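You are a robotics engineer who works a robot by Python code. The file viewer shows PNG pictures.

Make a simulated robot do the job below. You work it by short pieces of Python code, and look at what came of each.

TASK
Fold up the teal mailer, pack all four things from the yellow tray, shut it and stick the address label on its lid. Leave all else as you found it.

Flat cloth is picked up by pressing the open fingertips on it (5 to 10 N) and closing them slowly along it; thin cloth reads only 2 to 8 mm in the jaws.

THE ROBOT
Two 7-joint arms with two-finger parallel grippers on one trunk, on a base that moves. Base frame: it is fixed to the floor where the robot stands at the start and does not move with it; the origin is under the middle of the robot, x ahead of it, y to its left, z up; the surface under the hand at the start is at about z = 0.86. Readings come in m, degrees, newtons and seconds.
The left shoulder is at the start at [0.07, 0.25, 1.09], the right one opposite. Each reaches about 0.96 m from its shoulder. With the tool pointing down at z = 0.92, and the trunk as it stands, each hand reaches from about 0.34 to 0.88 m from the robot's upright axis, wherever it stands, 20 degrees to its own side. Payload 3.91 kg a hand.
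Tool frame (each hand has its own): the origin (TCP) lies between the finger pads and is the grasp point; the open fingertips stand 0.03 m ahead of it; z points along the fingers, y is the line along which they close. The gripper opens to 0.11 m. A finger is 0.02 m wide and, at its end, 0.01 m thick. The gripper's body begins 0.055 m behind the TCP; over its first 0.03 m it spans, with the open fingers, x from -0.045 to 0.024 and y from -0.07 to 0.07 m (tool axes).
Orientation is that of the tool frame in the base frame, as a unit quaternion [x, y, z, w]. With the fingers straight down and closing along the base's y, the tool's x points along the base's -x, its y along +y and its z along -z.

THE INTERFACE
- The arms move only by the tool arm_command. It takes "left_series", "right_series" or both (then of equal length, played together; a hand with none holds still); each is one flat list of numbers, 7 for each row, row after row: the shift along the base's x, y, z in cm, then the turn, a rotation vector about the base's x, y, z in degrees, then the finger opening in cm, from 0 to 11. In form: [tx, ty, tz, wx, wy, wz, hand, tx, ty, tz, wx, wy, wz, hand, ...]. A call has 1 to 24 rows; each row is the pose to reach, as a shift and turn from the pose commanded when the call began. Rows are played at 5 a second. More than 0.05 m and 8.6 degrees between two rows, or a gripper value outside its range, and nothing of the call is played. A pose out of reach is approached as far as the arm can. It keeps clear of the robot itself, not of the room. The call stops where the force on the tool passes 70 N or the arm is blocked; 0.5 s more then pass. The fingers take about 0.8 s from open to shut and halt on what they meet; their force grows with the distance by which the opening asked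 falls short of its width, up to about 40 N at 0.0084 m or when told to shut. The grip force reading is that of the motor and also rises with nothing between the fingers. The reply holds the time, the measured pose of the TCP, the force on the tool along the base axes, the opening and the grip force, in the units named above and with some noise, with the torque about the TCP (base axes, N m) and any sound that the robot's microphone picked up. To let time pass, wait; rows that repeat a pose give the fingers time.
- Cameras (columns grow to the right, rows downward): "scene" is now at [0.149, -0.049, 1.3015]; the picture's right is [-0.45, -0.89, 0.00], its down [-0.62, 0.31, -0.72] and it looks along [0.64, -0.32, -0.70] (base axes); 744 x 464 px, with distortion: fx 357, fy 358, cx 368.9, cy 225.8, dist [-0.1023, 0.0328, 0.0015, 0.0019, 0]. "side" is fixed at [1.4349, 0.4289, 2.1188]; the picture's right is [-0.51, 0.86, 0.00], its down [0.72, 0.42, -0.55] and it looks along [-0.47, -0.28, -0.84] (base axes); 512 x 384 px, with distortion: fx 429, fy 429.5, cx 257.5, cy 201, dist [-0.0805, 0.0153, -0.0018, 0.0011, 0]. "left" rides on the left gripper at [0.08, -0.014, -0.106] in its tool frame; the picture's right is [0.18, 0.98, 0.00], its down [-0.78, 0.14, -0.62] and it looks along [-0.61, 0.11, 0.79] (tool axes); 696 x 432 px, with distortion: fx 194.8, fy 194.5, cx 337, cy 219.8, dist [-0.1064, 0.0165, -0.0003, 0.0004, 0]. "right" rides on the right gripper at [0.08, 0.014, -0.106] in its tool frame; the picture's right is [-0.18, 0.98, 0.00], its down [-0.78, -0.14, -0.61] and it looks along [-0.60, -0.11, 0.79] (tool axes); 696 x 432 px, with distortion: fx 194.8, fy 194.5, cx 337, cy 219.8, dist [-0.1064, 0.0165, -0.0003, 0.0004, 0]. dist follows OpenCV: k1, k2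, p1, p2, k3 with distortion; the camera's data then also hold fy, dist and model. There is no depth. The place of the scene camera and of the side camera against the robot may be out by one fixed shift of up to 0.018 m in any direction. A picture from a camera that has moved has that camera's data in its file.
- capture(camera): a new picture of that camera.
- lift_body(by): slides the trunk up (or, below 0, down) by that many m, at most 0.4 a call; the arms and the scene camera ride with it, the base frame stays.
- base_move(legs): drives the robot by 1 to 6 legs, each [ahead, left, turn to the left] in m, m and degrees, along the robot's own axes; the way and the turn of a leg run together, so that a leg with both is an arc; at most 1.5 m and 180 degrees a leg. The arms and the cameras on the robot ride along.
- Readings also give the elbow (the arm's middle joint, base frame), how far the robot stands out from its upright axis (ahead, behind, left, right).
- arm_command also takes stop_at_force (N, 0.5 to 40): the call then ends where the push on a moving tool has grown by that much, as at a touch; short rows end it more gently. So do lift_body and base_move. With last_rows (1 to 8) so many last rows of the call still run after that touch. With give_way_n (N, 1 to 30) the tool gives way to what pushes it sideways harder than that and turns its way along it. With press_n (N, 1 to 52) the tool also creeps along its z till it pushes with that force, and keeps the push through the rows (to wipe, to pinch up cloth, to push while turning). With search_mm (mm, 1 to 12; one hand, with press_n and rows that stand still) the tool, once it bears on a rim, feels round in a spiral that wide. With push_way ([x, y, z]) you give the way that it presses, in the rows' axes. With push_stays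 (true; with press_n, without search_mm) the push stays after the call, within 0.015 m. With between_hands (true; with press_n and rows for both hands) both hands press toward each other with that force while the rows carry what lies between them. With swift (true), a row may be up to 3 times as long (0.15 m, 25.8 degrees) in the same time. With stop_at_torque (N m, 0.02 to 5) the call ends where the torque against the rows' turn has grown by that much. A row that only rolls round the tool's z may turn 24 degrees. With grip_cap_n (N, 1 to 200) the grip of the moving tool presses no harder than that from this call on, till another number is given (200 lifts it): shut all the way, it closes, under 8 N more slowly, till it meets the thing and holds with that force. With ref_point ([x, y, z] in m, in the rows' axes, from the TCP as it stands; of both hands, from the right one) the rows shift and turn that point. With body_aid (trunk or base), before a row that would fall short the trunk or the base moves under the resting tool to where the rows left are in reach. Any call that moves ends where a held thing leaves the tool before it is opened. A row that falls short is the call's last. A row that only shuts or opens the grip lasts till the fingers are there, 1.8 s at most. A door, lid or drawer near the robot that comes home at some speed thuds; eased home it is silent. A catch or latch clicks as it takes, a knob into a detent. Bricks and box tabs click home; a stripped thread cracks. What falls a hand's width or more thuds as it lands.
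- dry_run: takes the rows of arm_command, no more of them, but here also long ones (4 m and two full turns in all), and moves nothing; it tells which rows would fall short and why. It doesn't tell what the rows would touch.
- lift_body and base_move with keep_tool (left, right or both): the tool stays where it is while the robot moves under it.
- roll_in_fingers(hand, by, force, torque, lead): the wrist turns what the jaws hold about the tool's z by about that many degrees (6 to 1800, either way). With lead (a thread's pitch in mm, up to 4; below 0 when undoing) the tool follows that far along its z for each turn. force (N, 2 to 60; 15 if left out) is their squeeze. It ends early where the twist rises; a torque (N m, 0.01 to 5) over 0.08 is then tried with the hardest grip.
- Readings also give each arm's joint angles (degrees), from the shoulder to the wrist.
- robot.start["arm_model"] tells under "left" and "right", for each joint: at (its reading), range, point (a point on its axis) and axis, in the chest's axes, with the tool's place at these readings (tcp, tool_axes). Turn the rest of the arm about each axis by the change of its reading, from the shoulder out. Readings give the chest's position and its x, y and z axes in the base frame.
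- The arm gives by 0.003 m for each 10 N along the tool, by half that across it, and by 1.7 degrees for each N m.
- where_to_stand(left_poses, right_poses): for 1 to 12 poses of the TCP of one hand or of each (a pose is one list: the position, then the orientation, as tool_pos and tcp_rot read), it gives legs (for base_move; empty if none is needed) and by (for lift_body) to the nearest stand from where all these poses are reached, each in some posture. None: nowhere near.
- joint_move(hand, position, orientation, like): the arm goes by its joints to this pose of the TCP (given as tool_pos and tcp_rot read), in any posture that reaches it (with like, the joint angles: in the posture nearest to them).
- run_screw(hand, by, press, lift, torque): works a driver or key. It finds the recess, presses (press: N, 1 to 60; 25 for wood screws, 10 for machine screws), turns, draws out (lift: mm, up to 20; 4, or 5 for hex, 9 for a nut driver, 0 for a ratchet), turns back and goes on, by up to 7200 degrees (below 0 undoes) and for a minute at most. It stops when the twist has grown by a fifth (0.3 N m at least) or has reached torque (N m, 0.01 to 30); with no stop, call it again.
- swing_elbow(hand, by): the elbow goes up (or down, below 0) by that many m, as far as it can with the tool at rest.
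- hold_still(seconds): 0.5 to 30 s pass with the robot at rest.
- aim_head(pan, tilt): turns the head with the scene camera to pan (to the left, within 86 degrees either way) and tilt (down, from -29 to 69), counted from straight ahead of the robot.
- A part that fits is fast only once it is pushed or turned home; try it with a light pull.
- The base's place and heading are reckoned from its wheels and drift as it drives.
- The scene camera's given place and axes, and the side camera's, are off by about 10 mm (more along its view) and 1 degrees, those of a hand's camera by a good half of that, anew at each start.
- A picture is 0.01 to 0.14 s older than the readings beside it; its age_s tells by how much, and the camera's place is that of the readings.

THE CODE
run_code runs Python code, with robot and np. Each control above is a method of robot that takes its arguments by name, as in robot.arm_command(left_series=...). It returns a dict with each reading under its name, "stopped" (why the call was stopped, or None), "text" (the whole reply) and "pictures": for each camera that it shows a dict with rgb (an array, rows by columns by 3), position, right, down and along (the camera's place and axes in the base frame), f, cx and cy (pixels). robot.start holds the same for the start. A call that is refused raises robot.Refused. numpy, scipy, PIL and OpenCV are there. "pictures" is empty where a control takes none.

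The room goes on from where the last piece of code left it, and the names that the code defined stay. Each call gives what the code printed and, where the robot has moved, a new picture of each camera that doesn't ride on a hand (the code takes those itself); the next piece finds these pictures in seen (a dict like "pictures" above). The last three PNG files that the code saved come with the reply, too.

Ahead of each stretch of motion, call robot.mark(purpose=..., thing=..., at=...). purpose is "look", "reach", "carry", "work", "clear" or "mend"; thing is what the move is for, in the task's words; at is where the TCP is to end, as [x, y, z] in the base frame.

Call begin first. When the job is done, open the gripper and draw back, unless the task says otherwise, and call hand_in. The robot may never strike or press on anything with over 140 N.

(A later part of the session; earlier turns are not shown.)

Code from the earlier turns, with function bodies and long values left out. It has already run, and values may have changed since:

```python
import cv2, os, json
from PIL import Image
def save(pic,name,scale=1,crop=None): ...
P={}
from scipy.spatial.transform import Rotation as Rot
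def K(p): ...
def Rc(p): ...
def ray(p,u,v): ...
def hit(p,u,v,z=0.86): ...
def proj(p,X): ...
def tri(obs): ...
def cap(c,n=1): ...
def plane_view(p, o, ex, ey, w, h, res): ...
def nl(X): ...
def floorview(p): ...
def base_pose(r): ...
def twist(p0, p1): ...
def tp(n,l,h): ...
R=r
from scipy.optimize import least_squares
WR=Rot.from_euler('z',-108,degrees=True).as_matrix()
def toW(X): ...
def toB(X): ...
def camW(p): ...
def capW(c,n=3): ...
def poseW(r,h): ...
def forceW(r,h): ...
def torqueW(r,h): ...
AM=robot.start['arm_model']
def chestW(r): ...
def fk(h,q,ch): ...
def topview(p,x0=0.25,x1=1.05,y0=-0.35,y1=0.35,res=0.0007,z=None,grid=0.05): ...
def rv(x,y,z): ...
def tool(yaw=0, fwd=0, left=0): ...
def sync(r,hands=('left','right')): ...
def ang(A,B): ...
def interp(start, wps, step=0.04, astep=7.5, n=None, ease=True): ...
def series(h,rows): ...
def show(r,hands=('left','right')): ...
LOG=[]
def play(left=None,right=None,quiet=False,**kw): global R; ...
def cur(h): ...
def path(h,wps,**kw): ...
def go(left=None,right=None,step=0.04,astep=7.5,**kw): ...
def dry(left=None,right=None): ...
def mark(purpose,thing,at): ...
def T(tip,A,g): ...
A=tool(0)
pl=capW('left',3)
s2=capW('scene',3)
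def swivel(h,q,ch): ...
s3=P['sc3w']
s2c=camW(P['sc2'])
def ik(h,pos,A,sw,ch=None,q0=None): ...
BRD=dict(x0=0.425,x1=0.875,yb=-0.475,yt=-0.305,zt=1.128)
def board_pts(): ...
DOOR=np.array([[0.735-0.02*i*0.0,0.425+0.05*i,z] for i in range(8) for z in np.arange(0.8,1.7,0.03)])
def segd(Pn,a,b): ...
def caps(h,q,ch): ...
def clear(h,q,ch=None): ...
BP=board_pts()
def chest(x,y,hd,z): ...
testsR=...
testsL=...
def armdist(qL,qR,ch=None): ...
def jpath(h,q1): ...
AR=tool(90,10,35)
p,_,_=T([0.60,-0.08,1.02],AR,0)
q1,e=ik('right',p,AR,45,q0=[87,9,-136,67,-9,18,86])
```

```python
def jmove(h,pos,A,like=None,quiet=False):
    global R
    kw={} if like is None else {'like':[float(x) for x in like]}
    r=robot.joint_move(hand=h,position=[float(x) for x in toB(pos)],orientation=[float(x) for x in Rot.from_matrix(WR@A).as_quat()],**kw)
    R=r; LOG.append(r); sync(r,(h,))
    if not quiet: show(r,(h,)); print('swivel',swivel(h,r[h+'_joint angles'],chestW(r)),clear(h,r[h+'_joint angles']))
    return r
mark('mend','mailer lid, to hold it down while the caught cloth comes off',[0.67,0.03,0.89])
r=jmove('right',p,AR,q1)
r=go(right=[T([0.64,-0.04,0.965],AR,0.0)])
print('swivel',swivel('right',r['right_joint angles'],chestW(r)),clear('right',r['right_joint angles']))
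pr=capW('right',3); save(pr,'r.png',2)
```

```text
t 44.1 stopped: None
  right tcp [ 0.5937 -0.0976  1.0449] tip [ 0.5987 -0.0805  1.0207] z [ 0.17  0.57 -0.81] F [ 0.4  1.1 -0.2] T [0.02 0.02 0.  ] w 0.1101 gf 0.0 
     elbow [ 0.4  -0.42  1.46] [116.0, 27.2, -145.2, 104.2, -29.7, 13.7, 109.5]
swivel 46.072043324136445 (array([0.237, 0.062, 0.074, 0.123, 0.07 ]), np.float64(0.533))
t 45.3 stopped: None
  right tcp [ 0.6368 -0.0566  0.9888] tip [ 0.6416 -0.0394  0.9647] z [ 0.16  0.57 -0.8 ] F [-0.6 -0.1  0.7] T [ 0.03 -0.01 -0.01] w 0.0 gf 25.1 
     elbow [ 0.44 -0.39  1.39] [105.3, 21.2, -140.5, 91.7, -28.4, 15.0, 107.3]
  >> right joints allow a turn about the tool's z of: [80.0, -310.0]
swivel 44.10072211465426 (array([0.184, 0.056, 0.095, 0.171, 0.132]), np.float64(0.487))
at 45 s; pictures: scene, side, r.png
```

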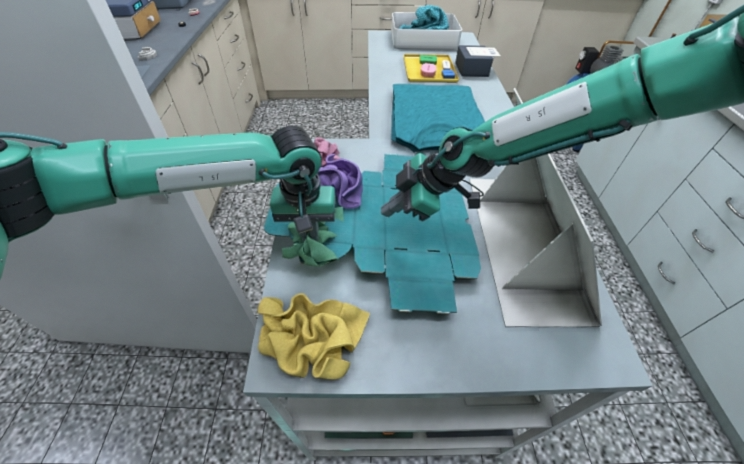

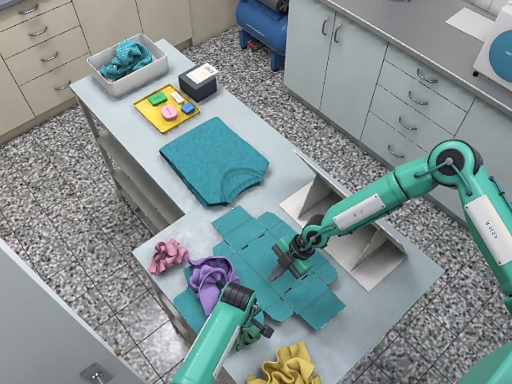

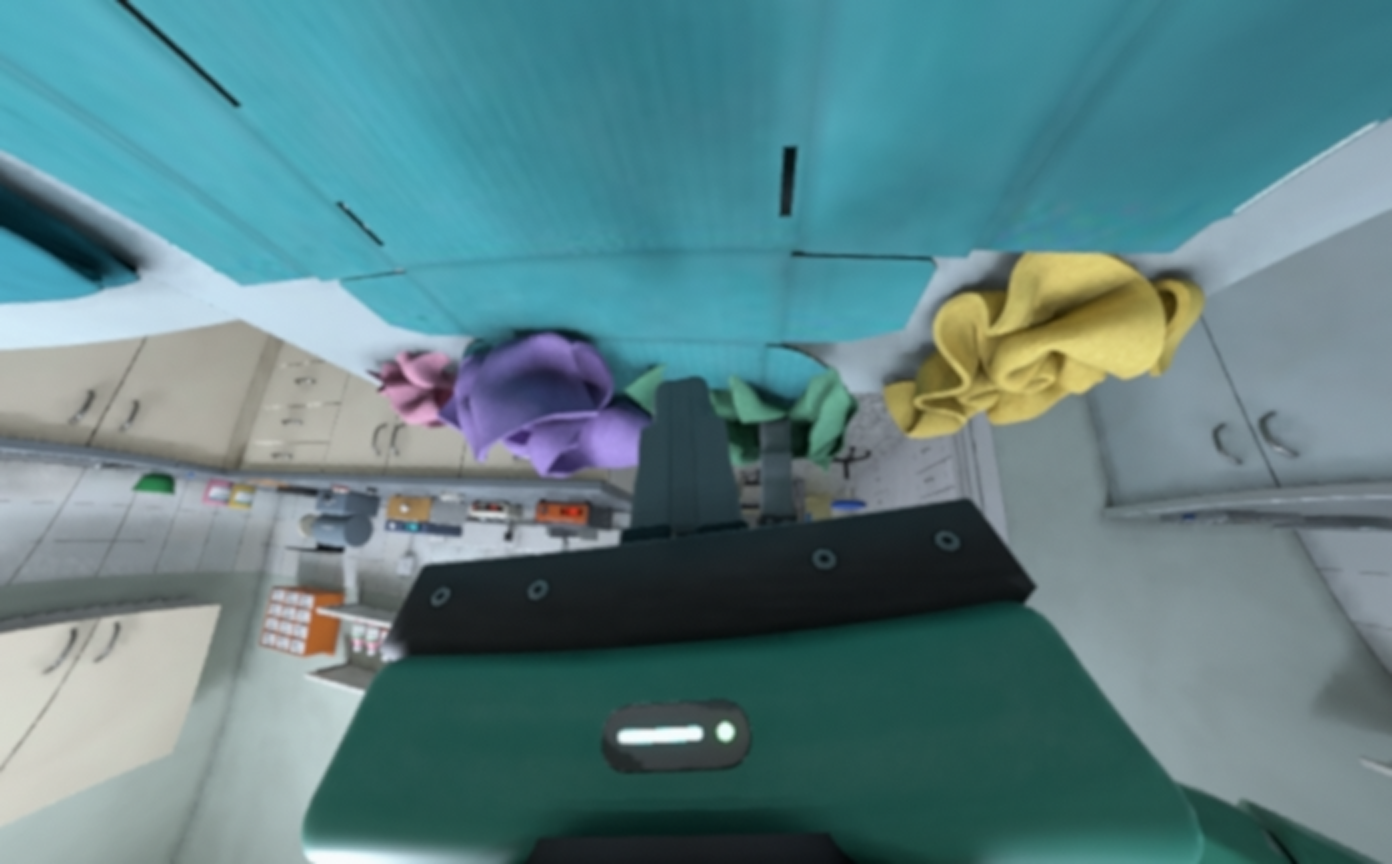

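```python
r=go(right=[T([0.675,0.052,0.925],AR,0.0)],quiet=True)
r=go(right=[T([0.675,0.052,0.858],AR,0.0)],step=0.005,stop_at_force=7)
show(r,('left',))
pr=capW('right',2);pl=capW('left',2)
Image.fromarray(np.vstack([cv2.resize(x['rgb'][:300],None,fx=2,fy=2,interpolation=cv2.INTER_CUBIC) for x in (pl,pr)])).save('h.png')
s2=capW('scene',3); save(s2,'s.png',4,crop=(230,130,500,400))
```

```text
t 49.1 stopped: stopped in row 9 (right hand): the force on the tool changed by as much as was asked; the commanded pose now lies on the row's line, as far along as the tool got
  right tcp [0.6712 0.0365 0.919 ] tip [0.676  0.0538 0.895 ] z [ 0.16  0.58 -0.8 ] F [ 0.2 -0.5  2.9] T [0.05 0.02 0.04] w 0.0 gf 25.5 
     elbow [ 0.46 -0.29  1.32] [93.5, 8.0, -137.1, 73.6, -25.7, 16.1, 107.0]
  >> right joints allow a turn about the tool's z of: [90.0, -310.0]
  >> stopped in row 9 (right hand): the force on the tool changed by as much as was asked; the commanded pose now lies on the row's line, as far along as the tool got
t 49.1 stopped: stopped in row 9 (right hand): the force on the tool changed by as much as was asked; the commanded pose now lies on the row's line, as far along as the tool got
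  left tcp [0.5991 0.1105 0.95  ] tip [0.5992 0.1102 0.92  ] z [ 0.   -0.01 -1.  ] F [-0.1 -0.  -3.3] T [0.03 0.05 0.  ] w 0.0066 gf 13.3 
     elbow [0.42 0.42 1.23] [78.0, 28.8, -98.1, 90.8, -101.2, 75.9, -115.9]
  >> right joints allow a turn about the tool's z of: [90.0, -310.0]
  >> stopped in row 9 (right hand): the force on the tool changed by as much as was asked; the commanded pose now lies on the row's line, as far along as the tool got
at 50 s; pictures: scene, side, h.png, s.png
```

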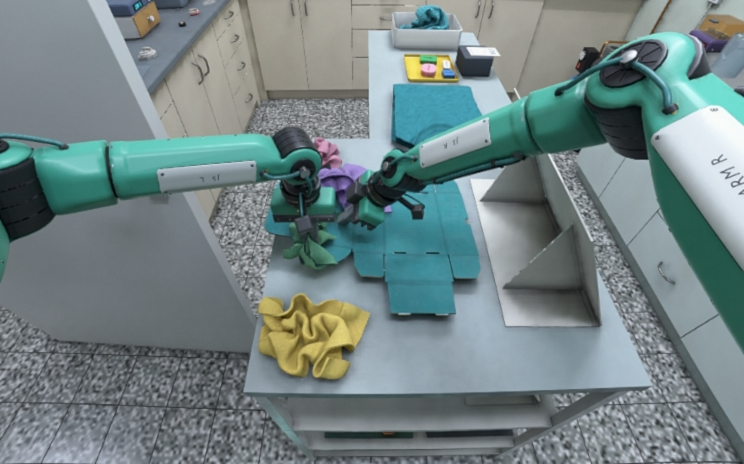

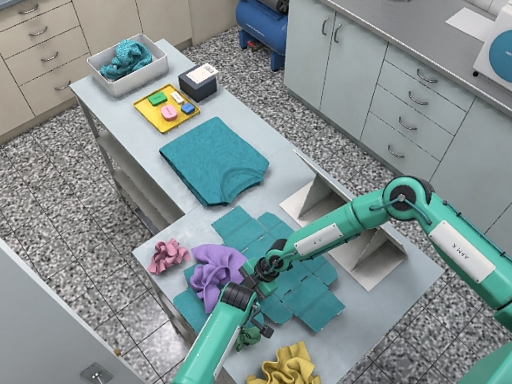

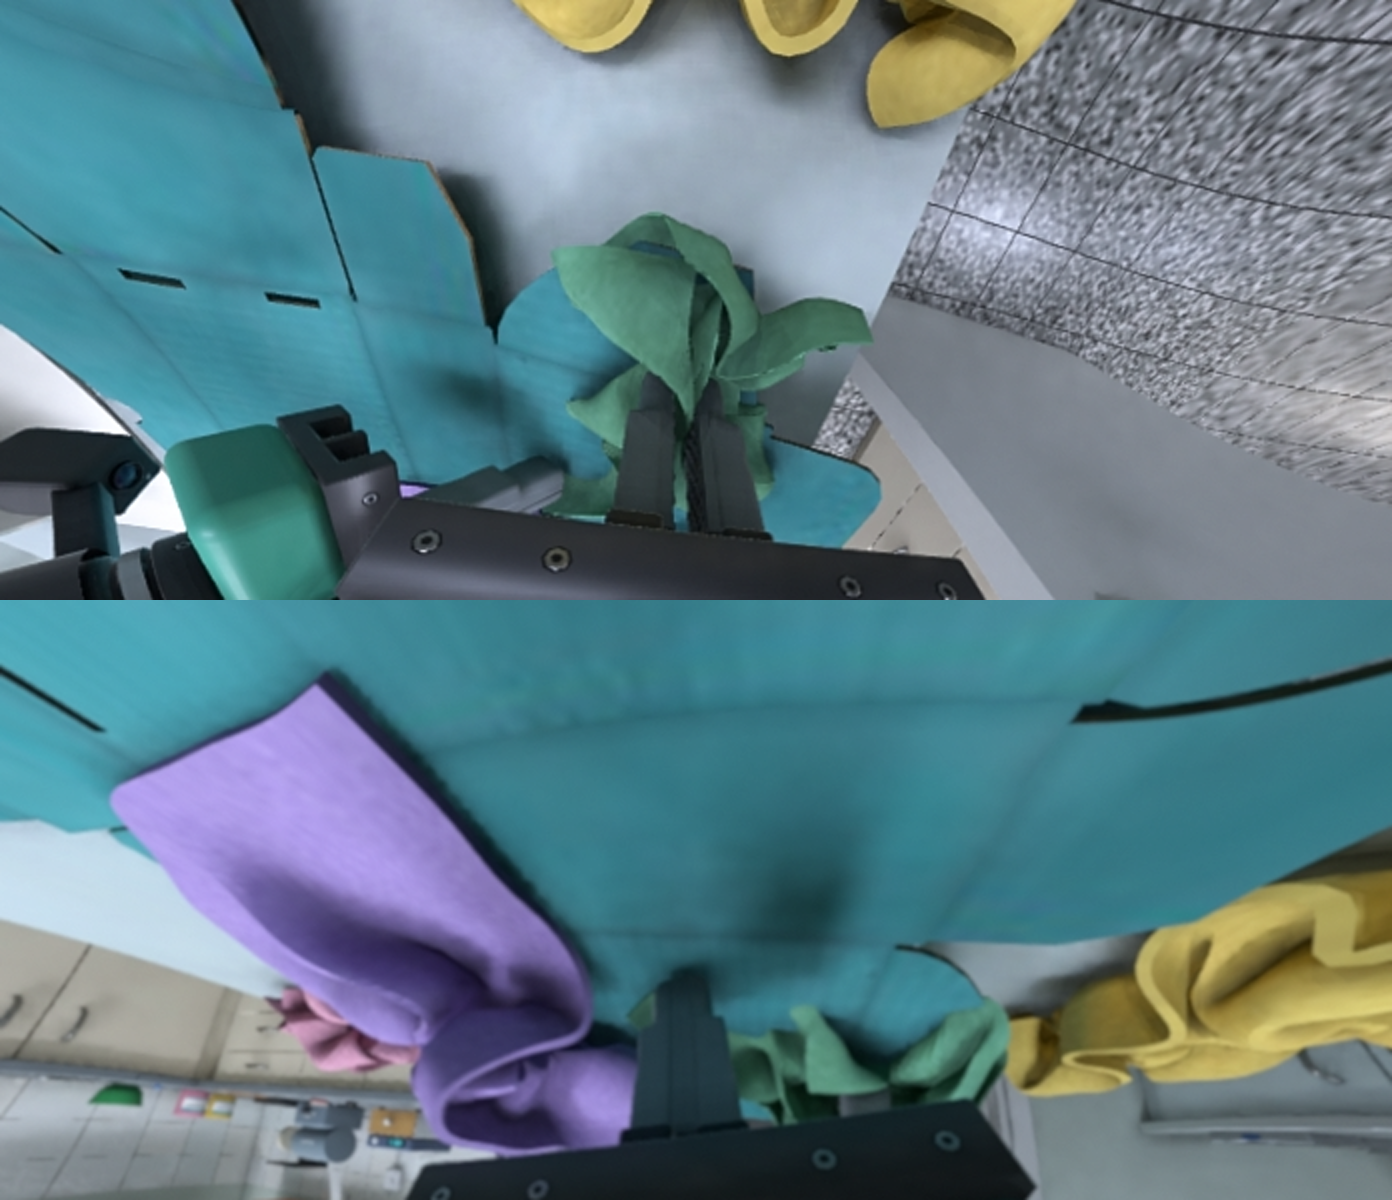

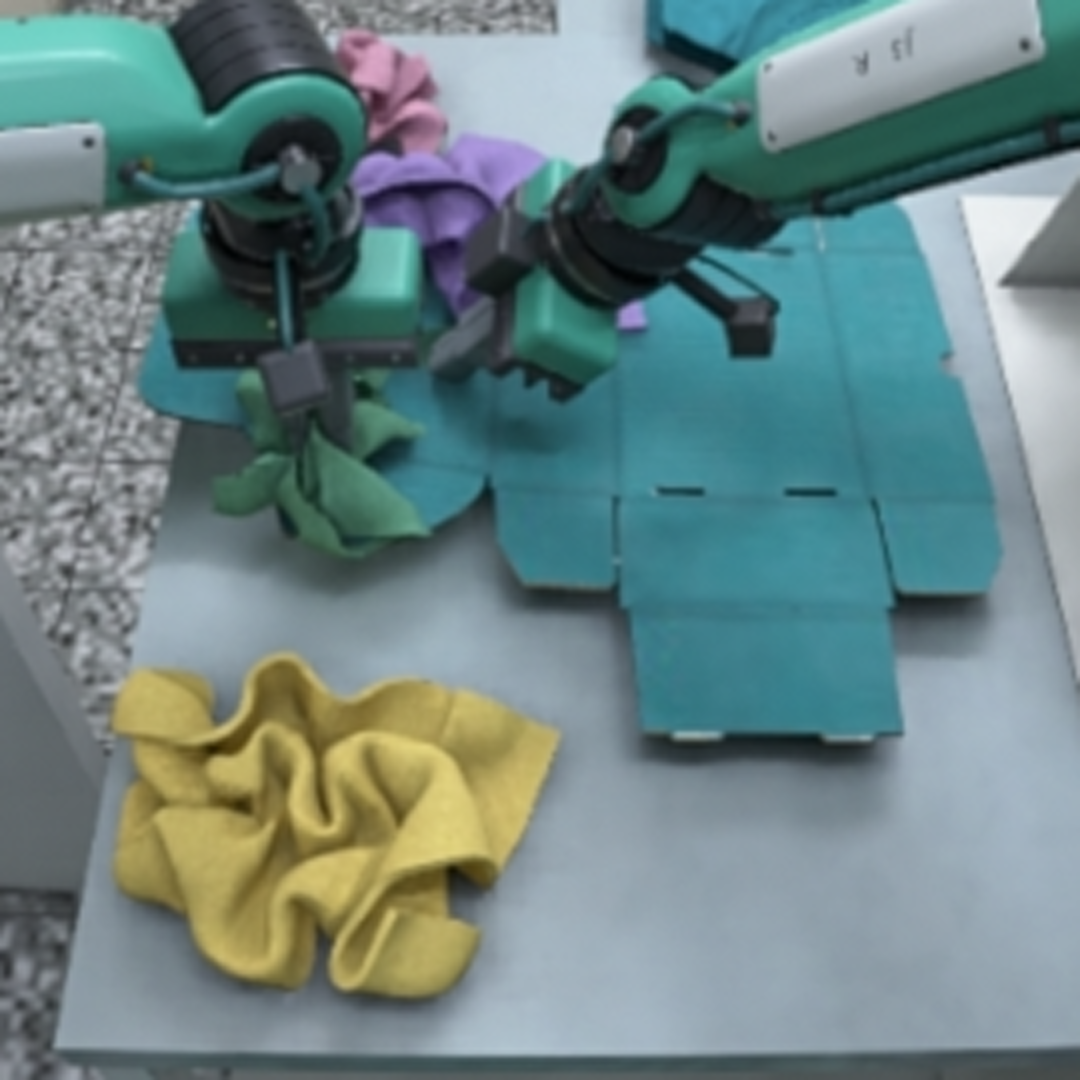

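```python
pL,AL,_=cur('left'); pR,AR_,_=cur('right')
r=go(left=[(pL+[0,0,-0.016],A,0.0)],right=[(pR+[0,0,-0.016],AR,0.0)],step=0.008)
pL,AL,_=cur('left'); pR,AR_,_=cur('right')
r=go(left=[(pL+[0,0,-0.008],A,0.0)],right=[(pR+[0,0,-0.02],AR,0.0)],step=0.003,stop_at_force=12)
pr=capW('right',2);pl=capW('left',2)
def both(name='h.png'):
    global pl,pr
    pr=capW('right',2);pl=capW('left',2)
    Image.fromarray(np.vstack([cv2.resize(x['rgb'][:300],None,fx=2,fy=2,interpolation=cv2.INTER_CUBIC) for x in (pl,pr)])).save(name)
both()
```

```text
t 51.0 stopped: None
  left tcp [0.5985 0.1109 0.9328] tip [0.5986 0.1106 0.9028] z [ 0.   -0.01 -1.  ] F [ 0.3 -1.4 -5.5] T [-0.02  0.02  0.01] w 0.0066 gf 13.7 
     elbow [0.42 0.42 1.22] [76.7, 28.3, -98.7, 89.7, -102.2, 74.6, -116.2]
  right tcp [0.6721 0.0375 0.9065] tip [0.6771 0.0546 0.8823] z [ 0.17  0.57 -0.81] F [-1.5  0.3  6.9] T [ 0.11 -0.01 -0.01] w 0.0 gf 25.3 
     elbow [ 0.47 -0.29  1.31] [92.2, 7.3, -137.7, 72.2, -25.6, 15.4, 106.9]
  >> left joints allow a turn about the tool's z of: [50.0, -320.0]
  >> right joints allow a turn about the tool's z of: [90.0, -300.0]
t 52.7 stopped: stopped in row 6 (right hand): the force on the tool changed by as much as was asked; the commanded pose now lies on the row's line, as far along as the tool got
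  left tcp [0.5991 0.1097 0.9274] tip [0.5992 0.1095 0.8974] z [ 0.   -0.01 -1.  ] F [ 0.6  0.3 -4.4] T [ 0.06 -0.02  0.02] w 0.0062 gf 12.8 
     elbow [0.42 0.42 1.22] [76.2, 28.0, -98.9, 89.1, -102.6, 74.2, -116.3]
  right tcp [0.6729 0.036  0.8993] tip [0.6779 0.0531 0.8751] z [ 0.17  0.57 -0.81] F [ 0.5 -1.4  4.8] T [0.01 0.03 0.03] w 0.0 gf 25.3 
     elbow [ 0.47 -0.29  1.3 ] [91.5, 7.3, -137.5, 71.7, -25.6, 15.3, 106.4]
  >> left joints allow a turn about the tool's z of: [50.0, -320.0]
  >> right joints allow a turn about the tool's z of: [90.0, -300.0]
  >> stopped in row 6 (right hand): the force on the tool changed by as much as was asked; the commanded pose now lies on the row's line, as far along as the tool got
at 53 s; pictures: scene, side, h.png
```

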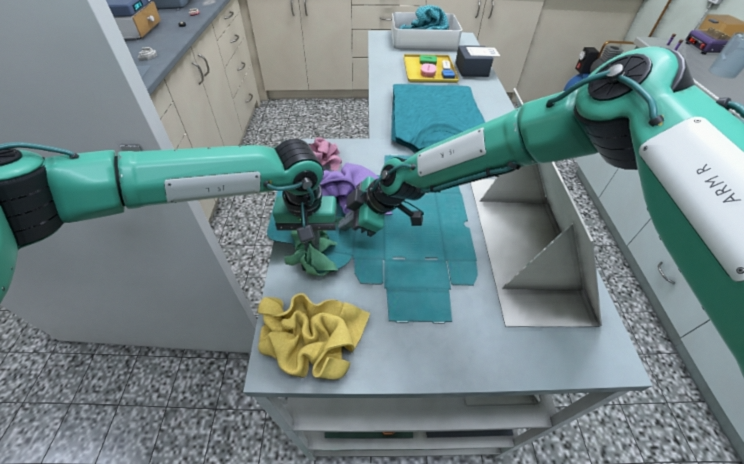

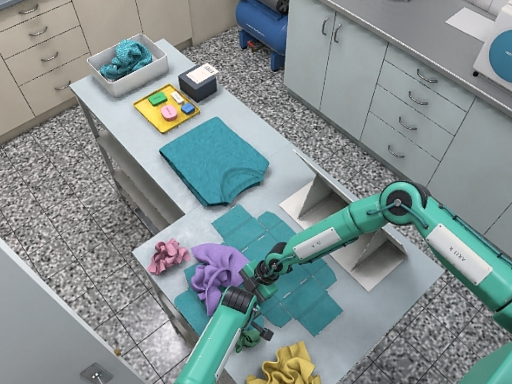

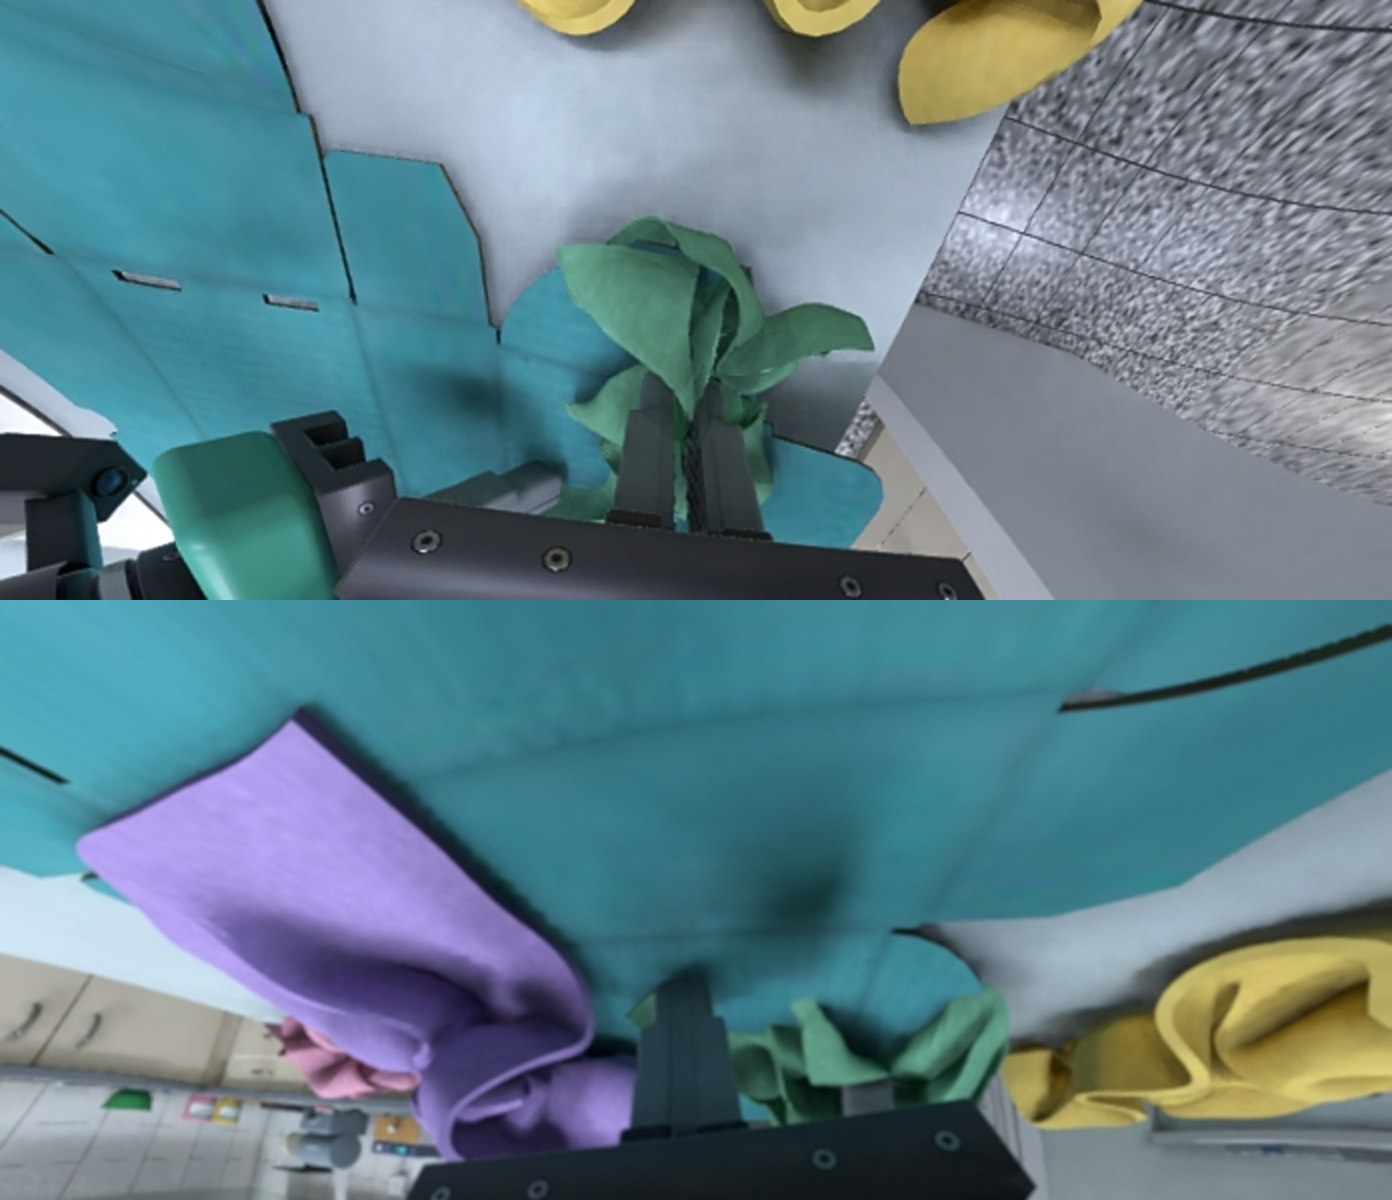

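```python
r=play(right=[cur('right')]*5,press_n=16,push_way=[0,0,-1],push_stays=True)
pL,AL,_=cur('left')
r=go(left=[(pL+[-0.03,0.024,-0.004],A,0.0)],step=0.004,stop_at_force=12)
show(r,('right',))
both()
```

```text
t 54.0 stopped: None
  right tcp [0.6723 0.0343 0.8969] tip [0.6774 0.0516 0.8729] z [ 0.17  0.58 -0.8 ] F [-0.8  0.7 15.6] T [0.22 0.07 0.02] w 0.0 gf 25.3 
     elbow [ 0.47 -0.29  1.3 ] [90.9, 7.6, -137.1, 71.4, -25.6, 15.2, 105.8]
  >> right joints allow a turn about the tool's z of: [90.0, -300.0]
t 56.4 stopped: stopped in row 9 (left hand): the force on the tool changed by as much as was asked; the commanded pose now lies on the row's line, as far along as the tool got
  left tcp [0.5803 0.1226 0.9241] tip [0.5806 0.122  0.8941] z [ 0.01 -0.02 -1.  ] F [ 3.7 -4.8 -4.9] T [-0.17 -0.01 -0.09] w 0.0065 gf 13.5 
     elbow [0.41 0.44 1.22] [75.7, 31.1, -99.1, 93.2, -103.8, 73.1, -115.4]
  >> left joints allow a turn about the tool's z of: [50.0, -320.0]
  >> stopped in row 9 (left hand): the force on the tool changed by as much as was asked; the commanded pose now lies on the row's line, as far along as the tool got
t 56.4 stopped: stopped in row 9 (left hand): the force on the tool changed by as much as was asked; the commanded pose now lies on the row's line, as far along as the tool got
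  right tcp [0.6703 0.0386 0.8945] tip [0.675  0.0558 0.8704] z [ 0.16  0.57 -0.8 ] F [-6.6  4.7 13.4] T [0.27 0.19 0.07] w 0.0 gf 25.3 
     elbow [ 0.47 -0.29  1.3 ] [90.4, 7.1, -137.0, 70.8, -25.5, 15.8, 105.7]
  >> left joints allow a turn about the tool's z of: [50.0, -320.0]
  >> stopped in row 9 (left hand): the force on the tool changed by as much as was asked; the commanded pose now lies on the row's line, as far along as the tool got
at 56 s; pictures: scene, side, h.png
```

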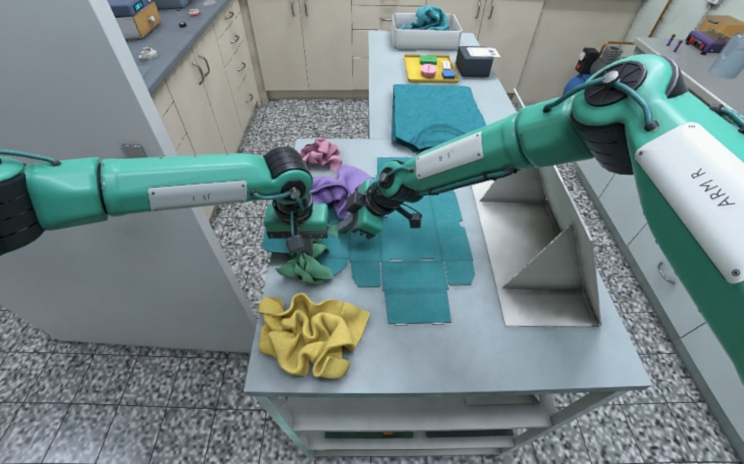

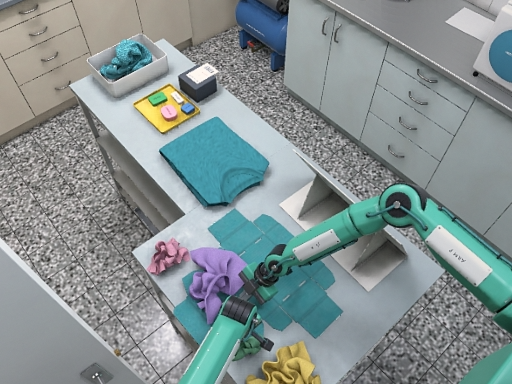

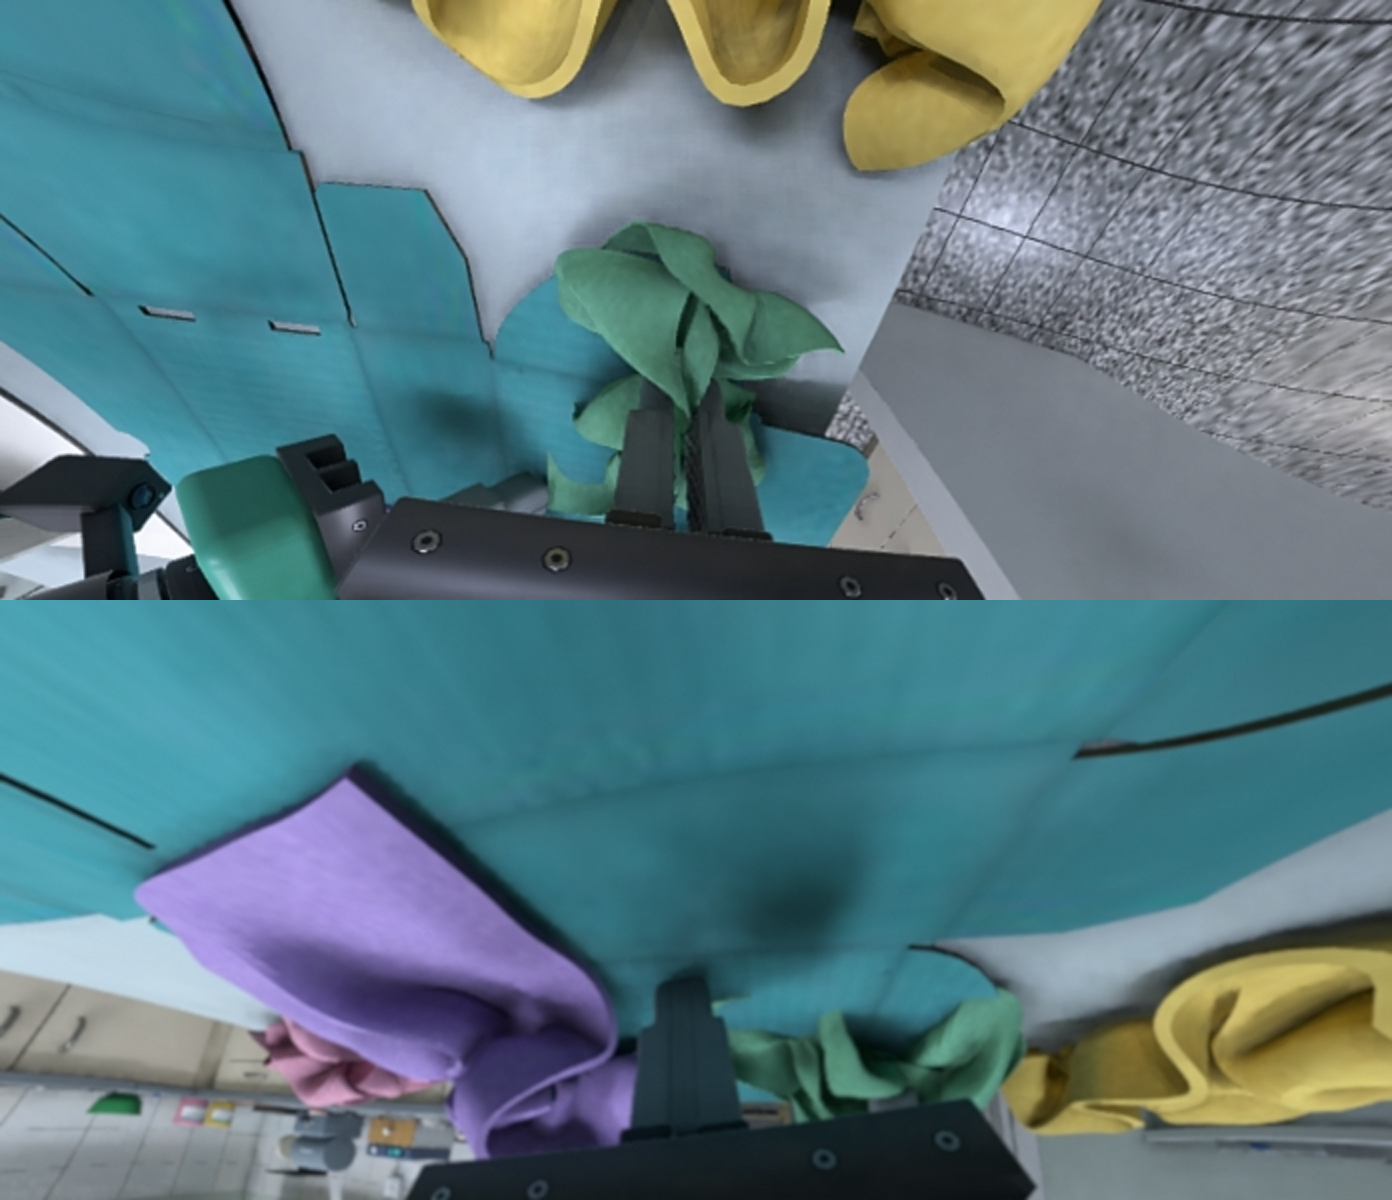

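```python
s2=capW('scene',3)
Image.fromarray(np.hstack([topview(x,x0=0.5,x1=0.9,y0=-0.12,y1=0.26,res=0.0006,z=0.863) for x in (pr,pl,s2)])).save('a.png')
r=robot.hold_still(seconds=0.5); show(r)
```

```text
t 56.9 stopped: None
  left tcp [0.5808 0.1226 0.9239] tip [0.5808 0.1221 0.8939] z [ 0.   -0.01 -1.  ] F [ 2.9 -4.4 -5.4] T [-0.22 -0.01 -0.09] w 0.0065 gf 13.5 
     elbow [0.41 0.44 1.22] [75.8, 30.8, -99.2, 92.8, -103.4, 73.5, -115.3]
  right tcp [0.6705 0.0385 0.8944] tip [0.6753 0.0557 0.8703] z [ 0.16  0.57 -0.8 ] F [-7.2  6.  15.7] T [0.31 0.18 0.04] w 0.0 gf 25.6 
     elbow [ 0.47 -0.29  1.3 ] [90.4, 7.1, -137.0, 70.8, -25.5, 15.8, 105.7]
at 57 s; pictures: scene, side, a.png
```

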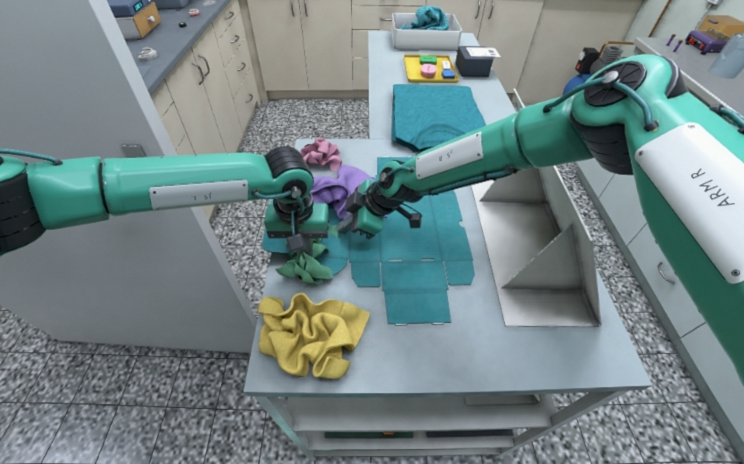

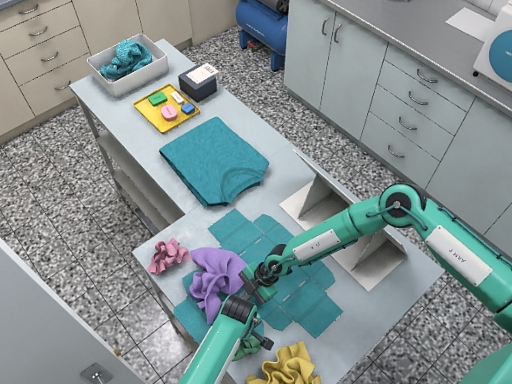

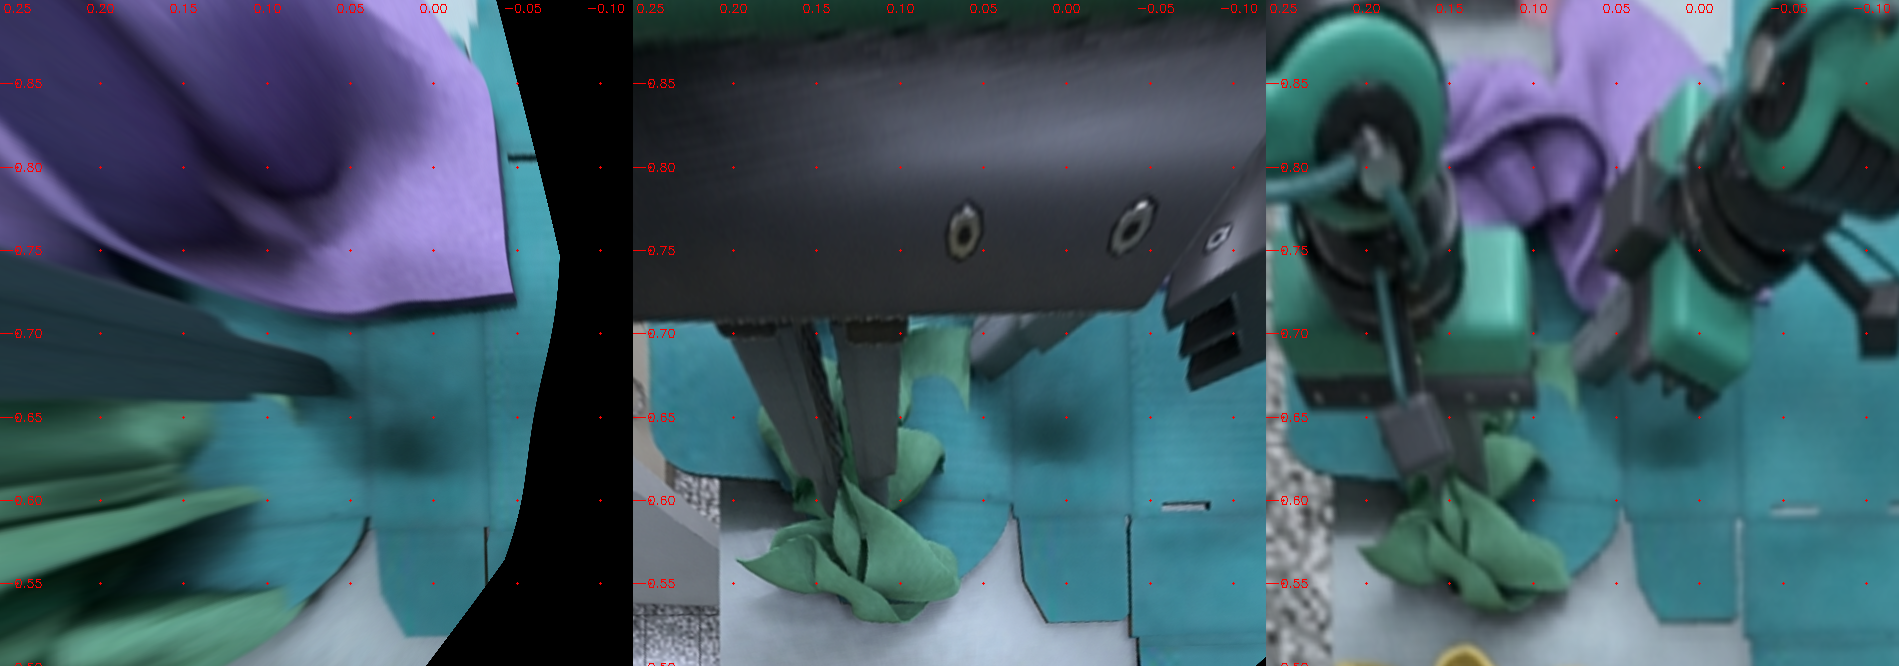

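```python
sync(R,('right',))
r=go(right=[T([0.677,0.05,0.882],AR,0.0),T([0.685,0.02,0.878],AR,0.0),T([0.685,0.02,0.870],AR,0.0)],step=0.015,quiet=True)
r=play(right=[cur('right')]*5,press_n=28,push_way=[0,0,-1],push_stays=True)
show(r,('left',))
sync(r,('left',)); pL,AL,_=cur('left')
r=go(left=[(pL+[-0.025,0.03,-0.006],A,0.0)],step=0.004,stop_at_force=18,grip_cap_n=30)
show(r,('right',))
both()
```

```text
t 59.4 stopped: None
  right tcp [0.6811 0.0004 0.8912] tip [0.6862 0.0177 0.8672] z [ 0.17  0.58 -0.8 ] F [-5.9  2.3 28.5] T [0.35 0.12 0.05] w 0.0 gf 24.9 
     elbow [ 0.46 -0.32  1.29] [89.1, 11.6, -135.1, 70.2, -26.2, 17.8, 101.3]
  >> right joints allow a turn about the tool's z of: [90.0, -300.0]
t 59.4 stopped: None
  left tcp [0.5797 0.1234 0.9261] tip [0.5798 0.1231 0.8961] z [ 0.   -0.01 -1.  ] F [ 2.5 -1.8 -2.9] T [-0.12 -0.08 -0.05] w 0.0062 gf 12.2 
     elbow [0.41 0.44 1.22] [75.8, 30.7, -99.3, 92.7, -103.5, 73.7, -115.2]
  >> right joints allow a turn about the tool's z of: [90.0, -300.0]
t 61.3 stopped: stopped in row 6 (left hand): the force on the tool changed by as much as was asked; the commanded pose now lies on the row's line, as far along as the tool got
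  left tcp [0.5741 0.129  0.9235] tip [0.575  0.1277 0.8935] z [ 0.03 -0.04 -1.  ] F [ 4.8 -7.8 -2.8] T [-0.35 -0.08 -0.15] w 0.0053 gf 40.1 
     elbow [0.4  0.45 1.22] [75.2, 32.9, -99.1, 95.3, -105.1, 71.3, -115.2]
  >> left joints allow a turn about the tool's z of: [60.0, -320.0]
  >> stopped in row 6 (left hand): the force on the tool changed by as much as was asked; the commanded pose now lies on the row's line, as far along as the tool got
t 61.3 stopped: stopped in row 6 (left hand): the force on the tool changed by as much as was asked; the commanded pose now lies on the row's line, as far along as the tool got
  right tcp [0.6797 0.004  0.8929] tip [0.6846 0.0216 0.8691] z [ 0.16  0.58 -0.79] F [-9.9  9.  27.3] T [0.45 0.17 0.13] w 0.0 gf 25.3 
     elbow [ 0.46 -0.31  1.29] [88.8, 11.6, -134.7, 70.2, -26.1, 18.0, 101.1]
  >> left joints allow a turn about the tool's z of: [60.0, -320.0]
  >> stopped in row 6 (left hand): the force on the tool changed by as much as was asked; the commanded pose now lies on the row's line, as far along as the tool got
at 61 s; pictures: scene, side, h.png
```

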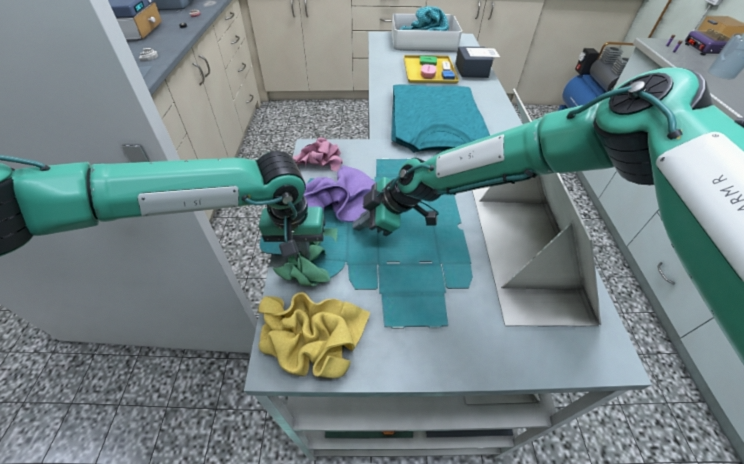

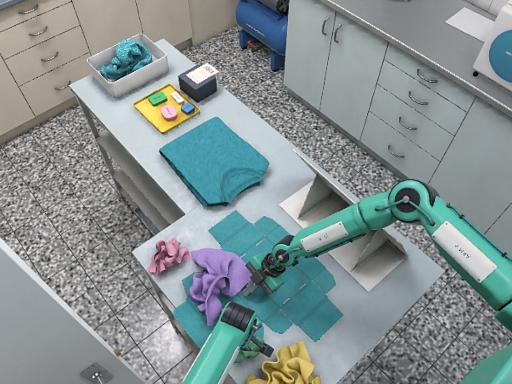

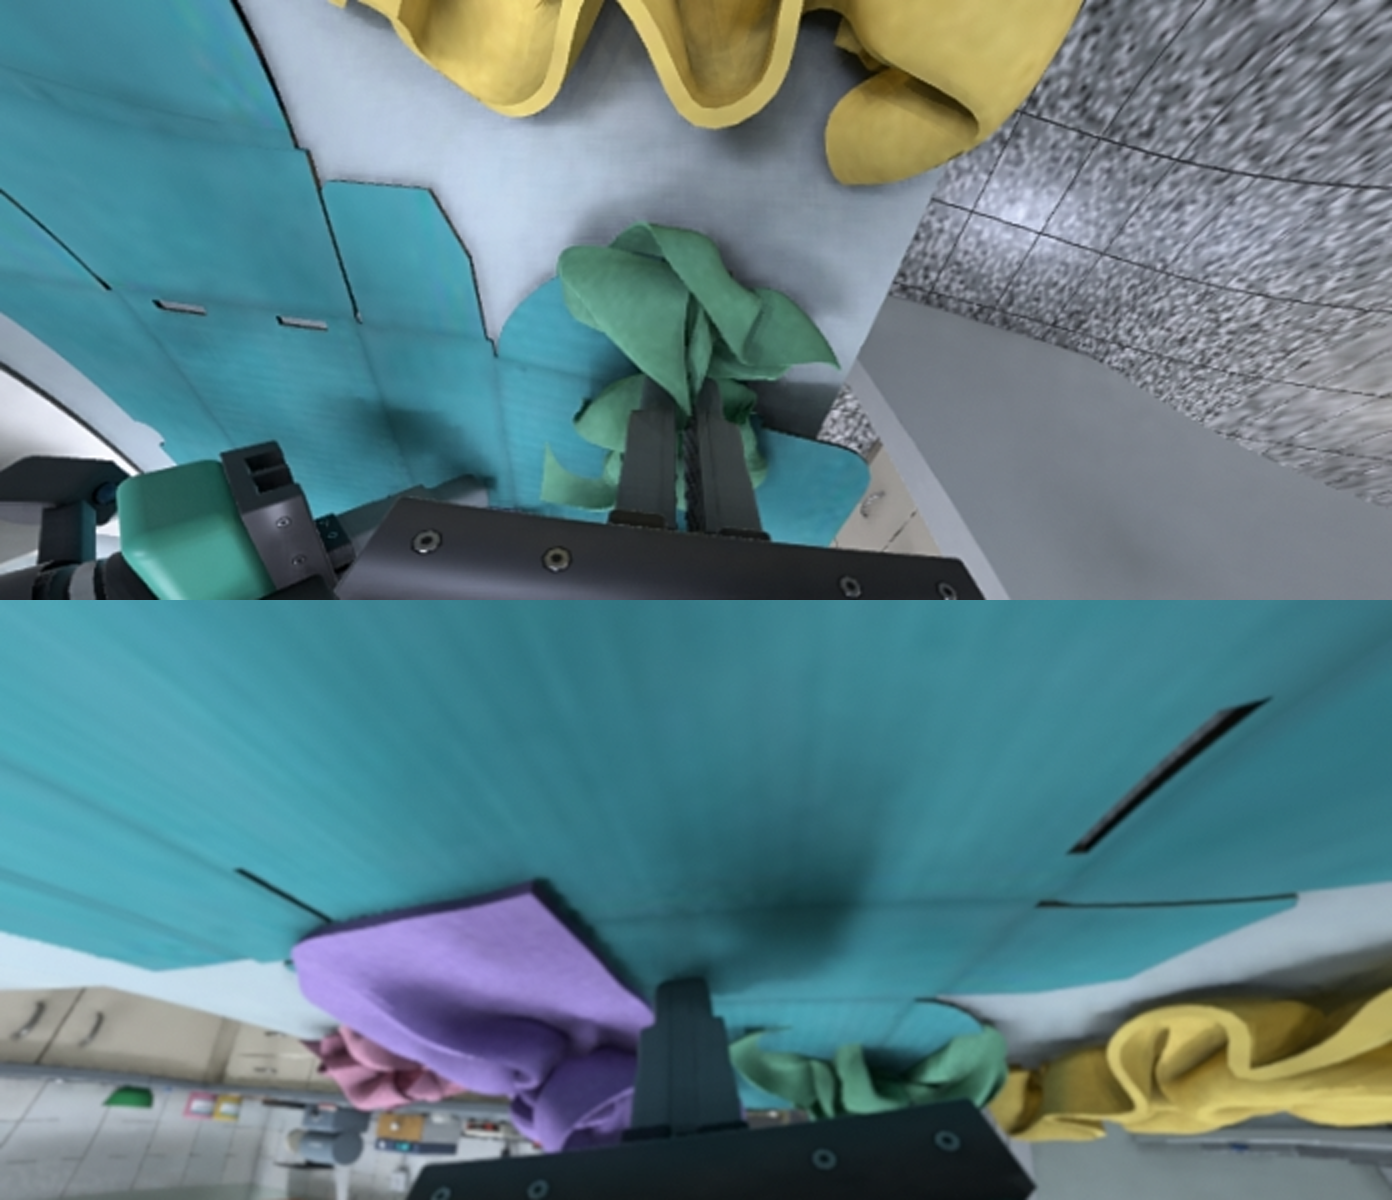

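```python
def gpts(pos,A,w):
    # surface points of gripper (tool frame boxes)
    boxes=[((-0.045,0.024),(-0.07,0.07),(-0.085,-0.055)),((-0.04,0.032),(-0.072,0.072),(-0.13,-0.085)),((-0.065,0.045),(-0.045,0.045),(-0.24,-0.13)),((0.06,0.10),(-0.03,0.03),(-0.135,-0.09)),
           ((-0.011,0.011),(w/2,w/2+0.016),(-0.055,0.03)),((-0.011,0.011),(-w/2-0.016,-w/2),(-0.055,0.03))]
    out=[]
    for b in boxes:
        g=[np.linspace(lo,hi,max(2,int((hi-lo)/0.01)+1)) for lo,hi in b]
        out.append(np.array(np.meshgrid(*g)).reshape(3,-1).T)
    return np.vstack(out)@A.T+pos
from scipy.spatial import cKDTree
def gdist(L,Rr):
    return round(float(cKDTree(gpts(*L)).query(gpts(*Rr))[0].min()),3)
print('earlier',gdist((np.array([0.5991,0.1097,0.9274]),A,0.006),(np.array([0.6729,0.036,0.8993]),AR,0)))
for fl,ll in ((20,-15),(15,-20),(25,-20),(10,-25)):
  for fr,lr in ((10,35),(5,45),(0,45)):
    AL2=tool(0,fl,ll); AR2=tool(90,fr,lr)
    L=T([0.585,0.125,0.893],AL2,0.006); Rr=T([0.68,0.115,0.868],AR2,0)
    qr,e=ik('right',Rr[0],AR2,44); ql,e2=ik('left',L[0],AL2,3)
    print(fl,ll,fr,lr,gdist(L,Rr),gdist((L[0]+[0,0,0.04],AL2,0.006),Rr),qr.round(0),round(e,3),clear('right',qr)[0].min(),clear('left',ql)[1],gpts(*L)[:,2].min().round(3))
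```

```text
earlier 0.009
20 -15 10 35 0.012 0.005 [  89.   -1. -139.   62.  -21.   17.  106.] 0.0 0.105 0.243 0.884
20 -15 5 45 0.031 0.023 [  85.    0. -139.   57.   10.   26.   76.] 0.0 0.079 0.243 0.884
20 -15 0 45 0.03 0.031 [  84.   -1. -139.   52.    7.   33.   81.] 0.0 0.076 0.243 0.884
15 -20 10 35 0.019 0.005 [  89.   -1. -139.   62.  -21.   17.  106.] 0.0 0.105 0.23 0.884
15 -20 5 45 0.035 0.023 [  85.    0. -139.   57.   10.   26.   76.] 0.0 0.079 0.23 0.884
15 -20 0 45 0.035 0.031 [  84.   -1. -139.   52.    7.   33.   81.] 0.0 0.076 0.23 0.884
25 -20 10 35 0.023 0.007 [  89.   -1. -139.   62.  -21.   17.  106.] 0.0 0.105 0.242 0.882
25 -20 5 45 0.042 0.023 [  85.    0. -139.   57.   10.   26.   76.] 0.0 0.079 0.242 0.882
25 -20 0 45 0.044 0.031 [  84.   -1. -139.   52.    7.   33.   81.] 0.0 0.076 0.242 0.882
10 -25 10 35 0.023 0.006 [  89.   -1. -139.   62.  -21.   17.  106.] 0.0 0.105 0.211 0.883
10 -25 5 45 0.042 0.023 [  85.    0. -139.   57.   10.   26.   76.] 0.0 0.079 0.211 0.883
10 -25 0 45 0.041 0.031 [  84.   -1. -139.   52.    7.   33.   81.] 0.0 0.076 0.211 0.883
at 61 s; pictures: none, as the robot has not moved
```

```python
sync(R)
AL2=tool(0,15,-20); AR2=tool(90,3,43)
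r=go(left=[T([0.586,0.118,0.886],A,0.0),T([0.586,0.118,0.883],AL2,0.0)],right=[T([0.683,0.025,0.89],AR,0.0),T([0.68,0.075,0.905],AR2,0.0)],step=0.02,astep=5,quiet=True)
r=go(right=[T([0.68,0.112,0.90],AR2,0.0),T([0.68,0.115,0.885],AR2,0.0)],step=0.02,quiet=True)
r=play(right=[cur('right')]*8,press_n=25,push_way=[0,0,-1],push_stays=True)
show(r,('left',))
both()
```

```text
t 66.9 stopped: None
  right tcp [0.679  0.0944 0.8907] tip [0.6805 0.1153 0.8692] z [ 0.05  0.69 -0.72] F [-4.7 -1.6 24.8] T [0.25 0.18 0.05] w 0.0 gf 25.2 
     elbow [ 0.46 -0.26  1.24] [80.9, 4.7, -124.8, 57.2, -21.4, 28.3, 97.1]
  >> right joints allow a turn about the tool's z of: [100.0, -290.0]
t 66.9 stopped: None
  left tcp [0.5774 0.1287 0.9073] tip [0.5848 0.1192 0.8798] z [ 0.25 -0.32 -0.92] F [ 0.9  0.6 -4.6] T [0.21 0.15 0.04] w 0.0053 gf 40.4 
     elbow [0.35 0.5  1.19] [68.3, 41.1, -95.9, 101.5, -117.0, 50.9, -112.5]
  >> right joints allow a turn about the tool's z of: [100.0, -290.0]
at 67 s; pictures: scene, side, h.png
```

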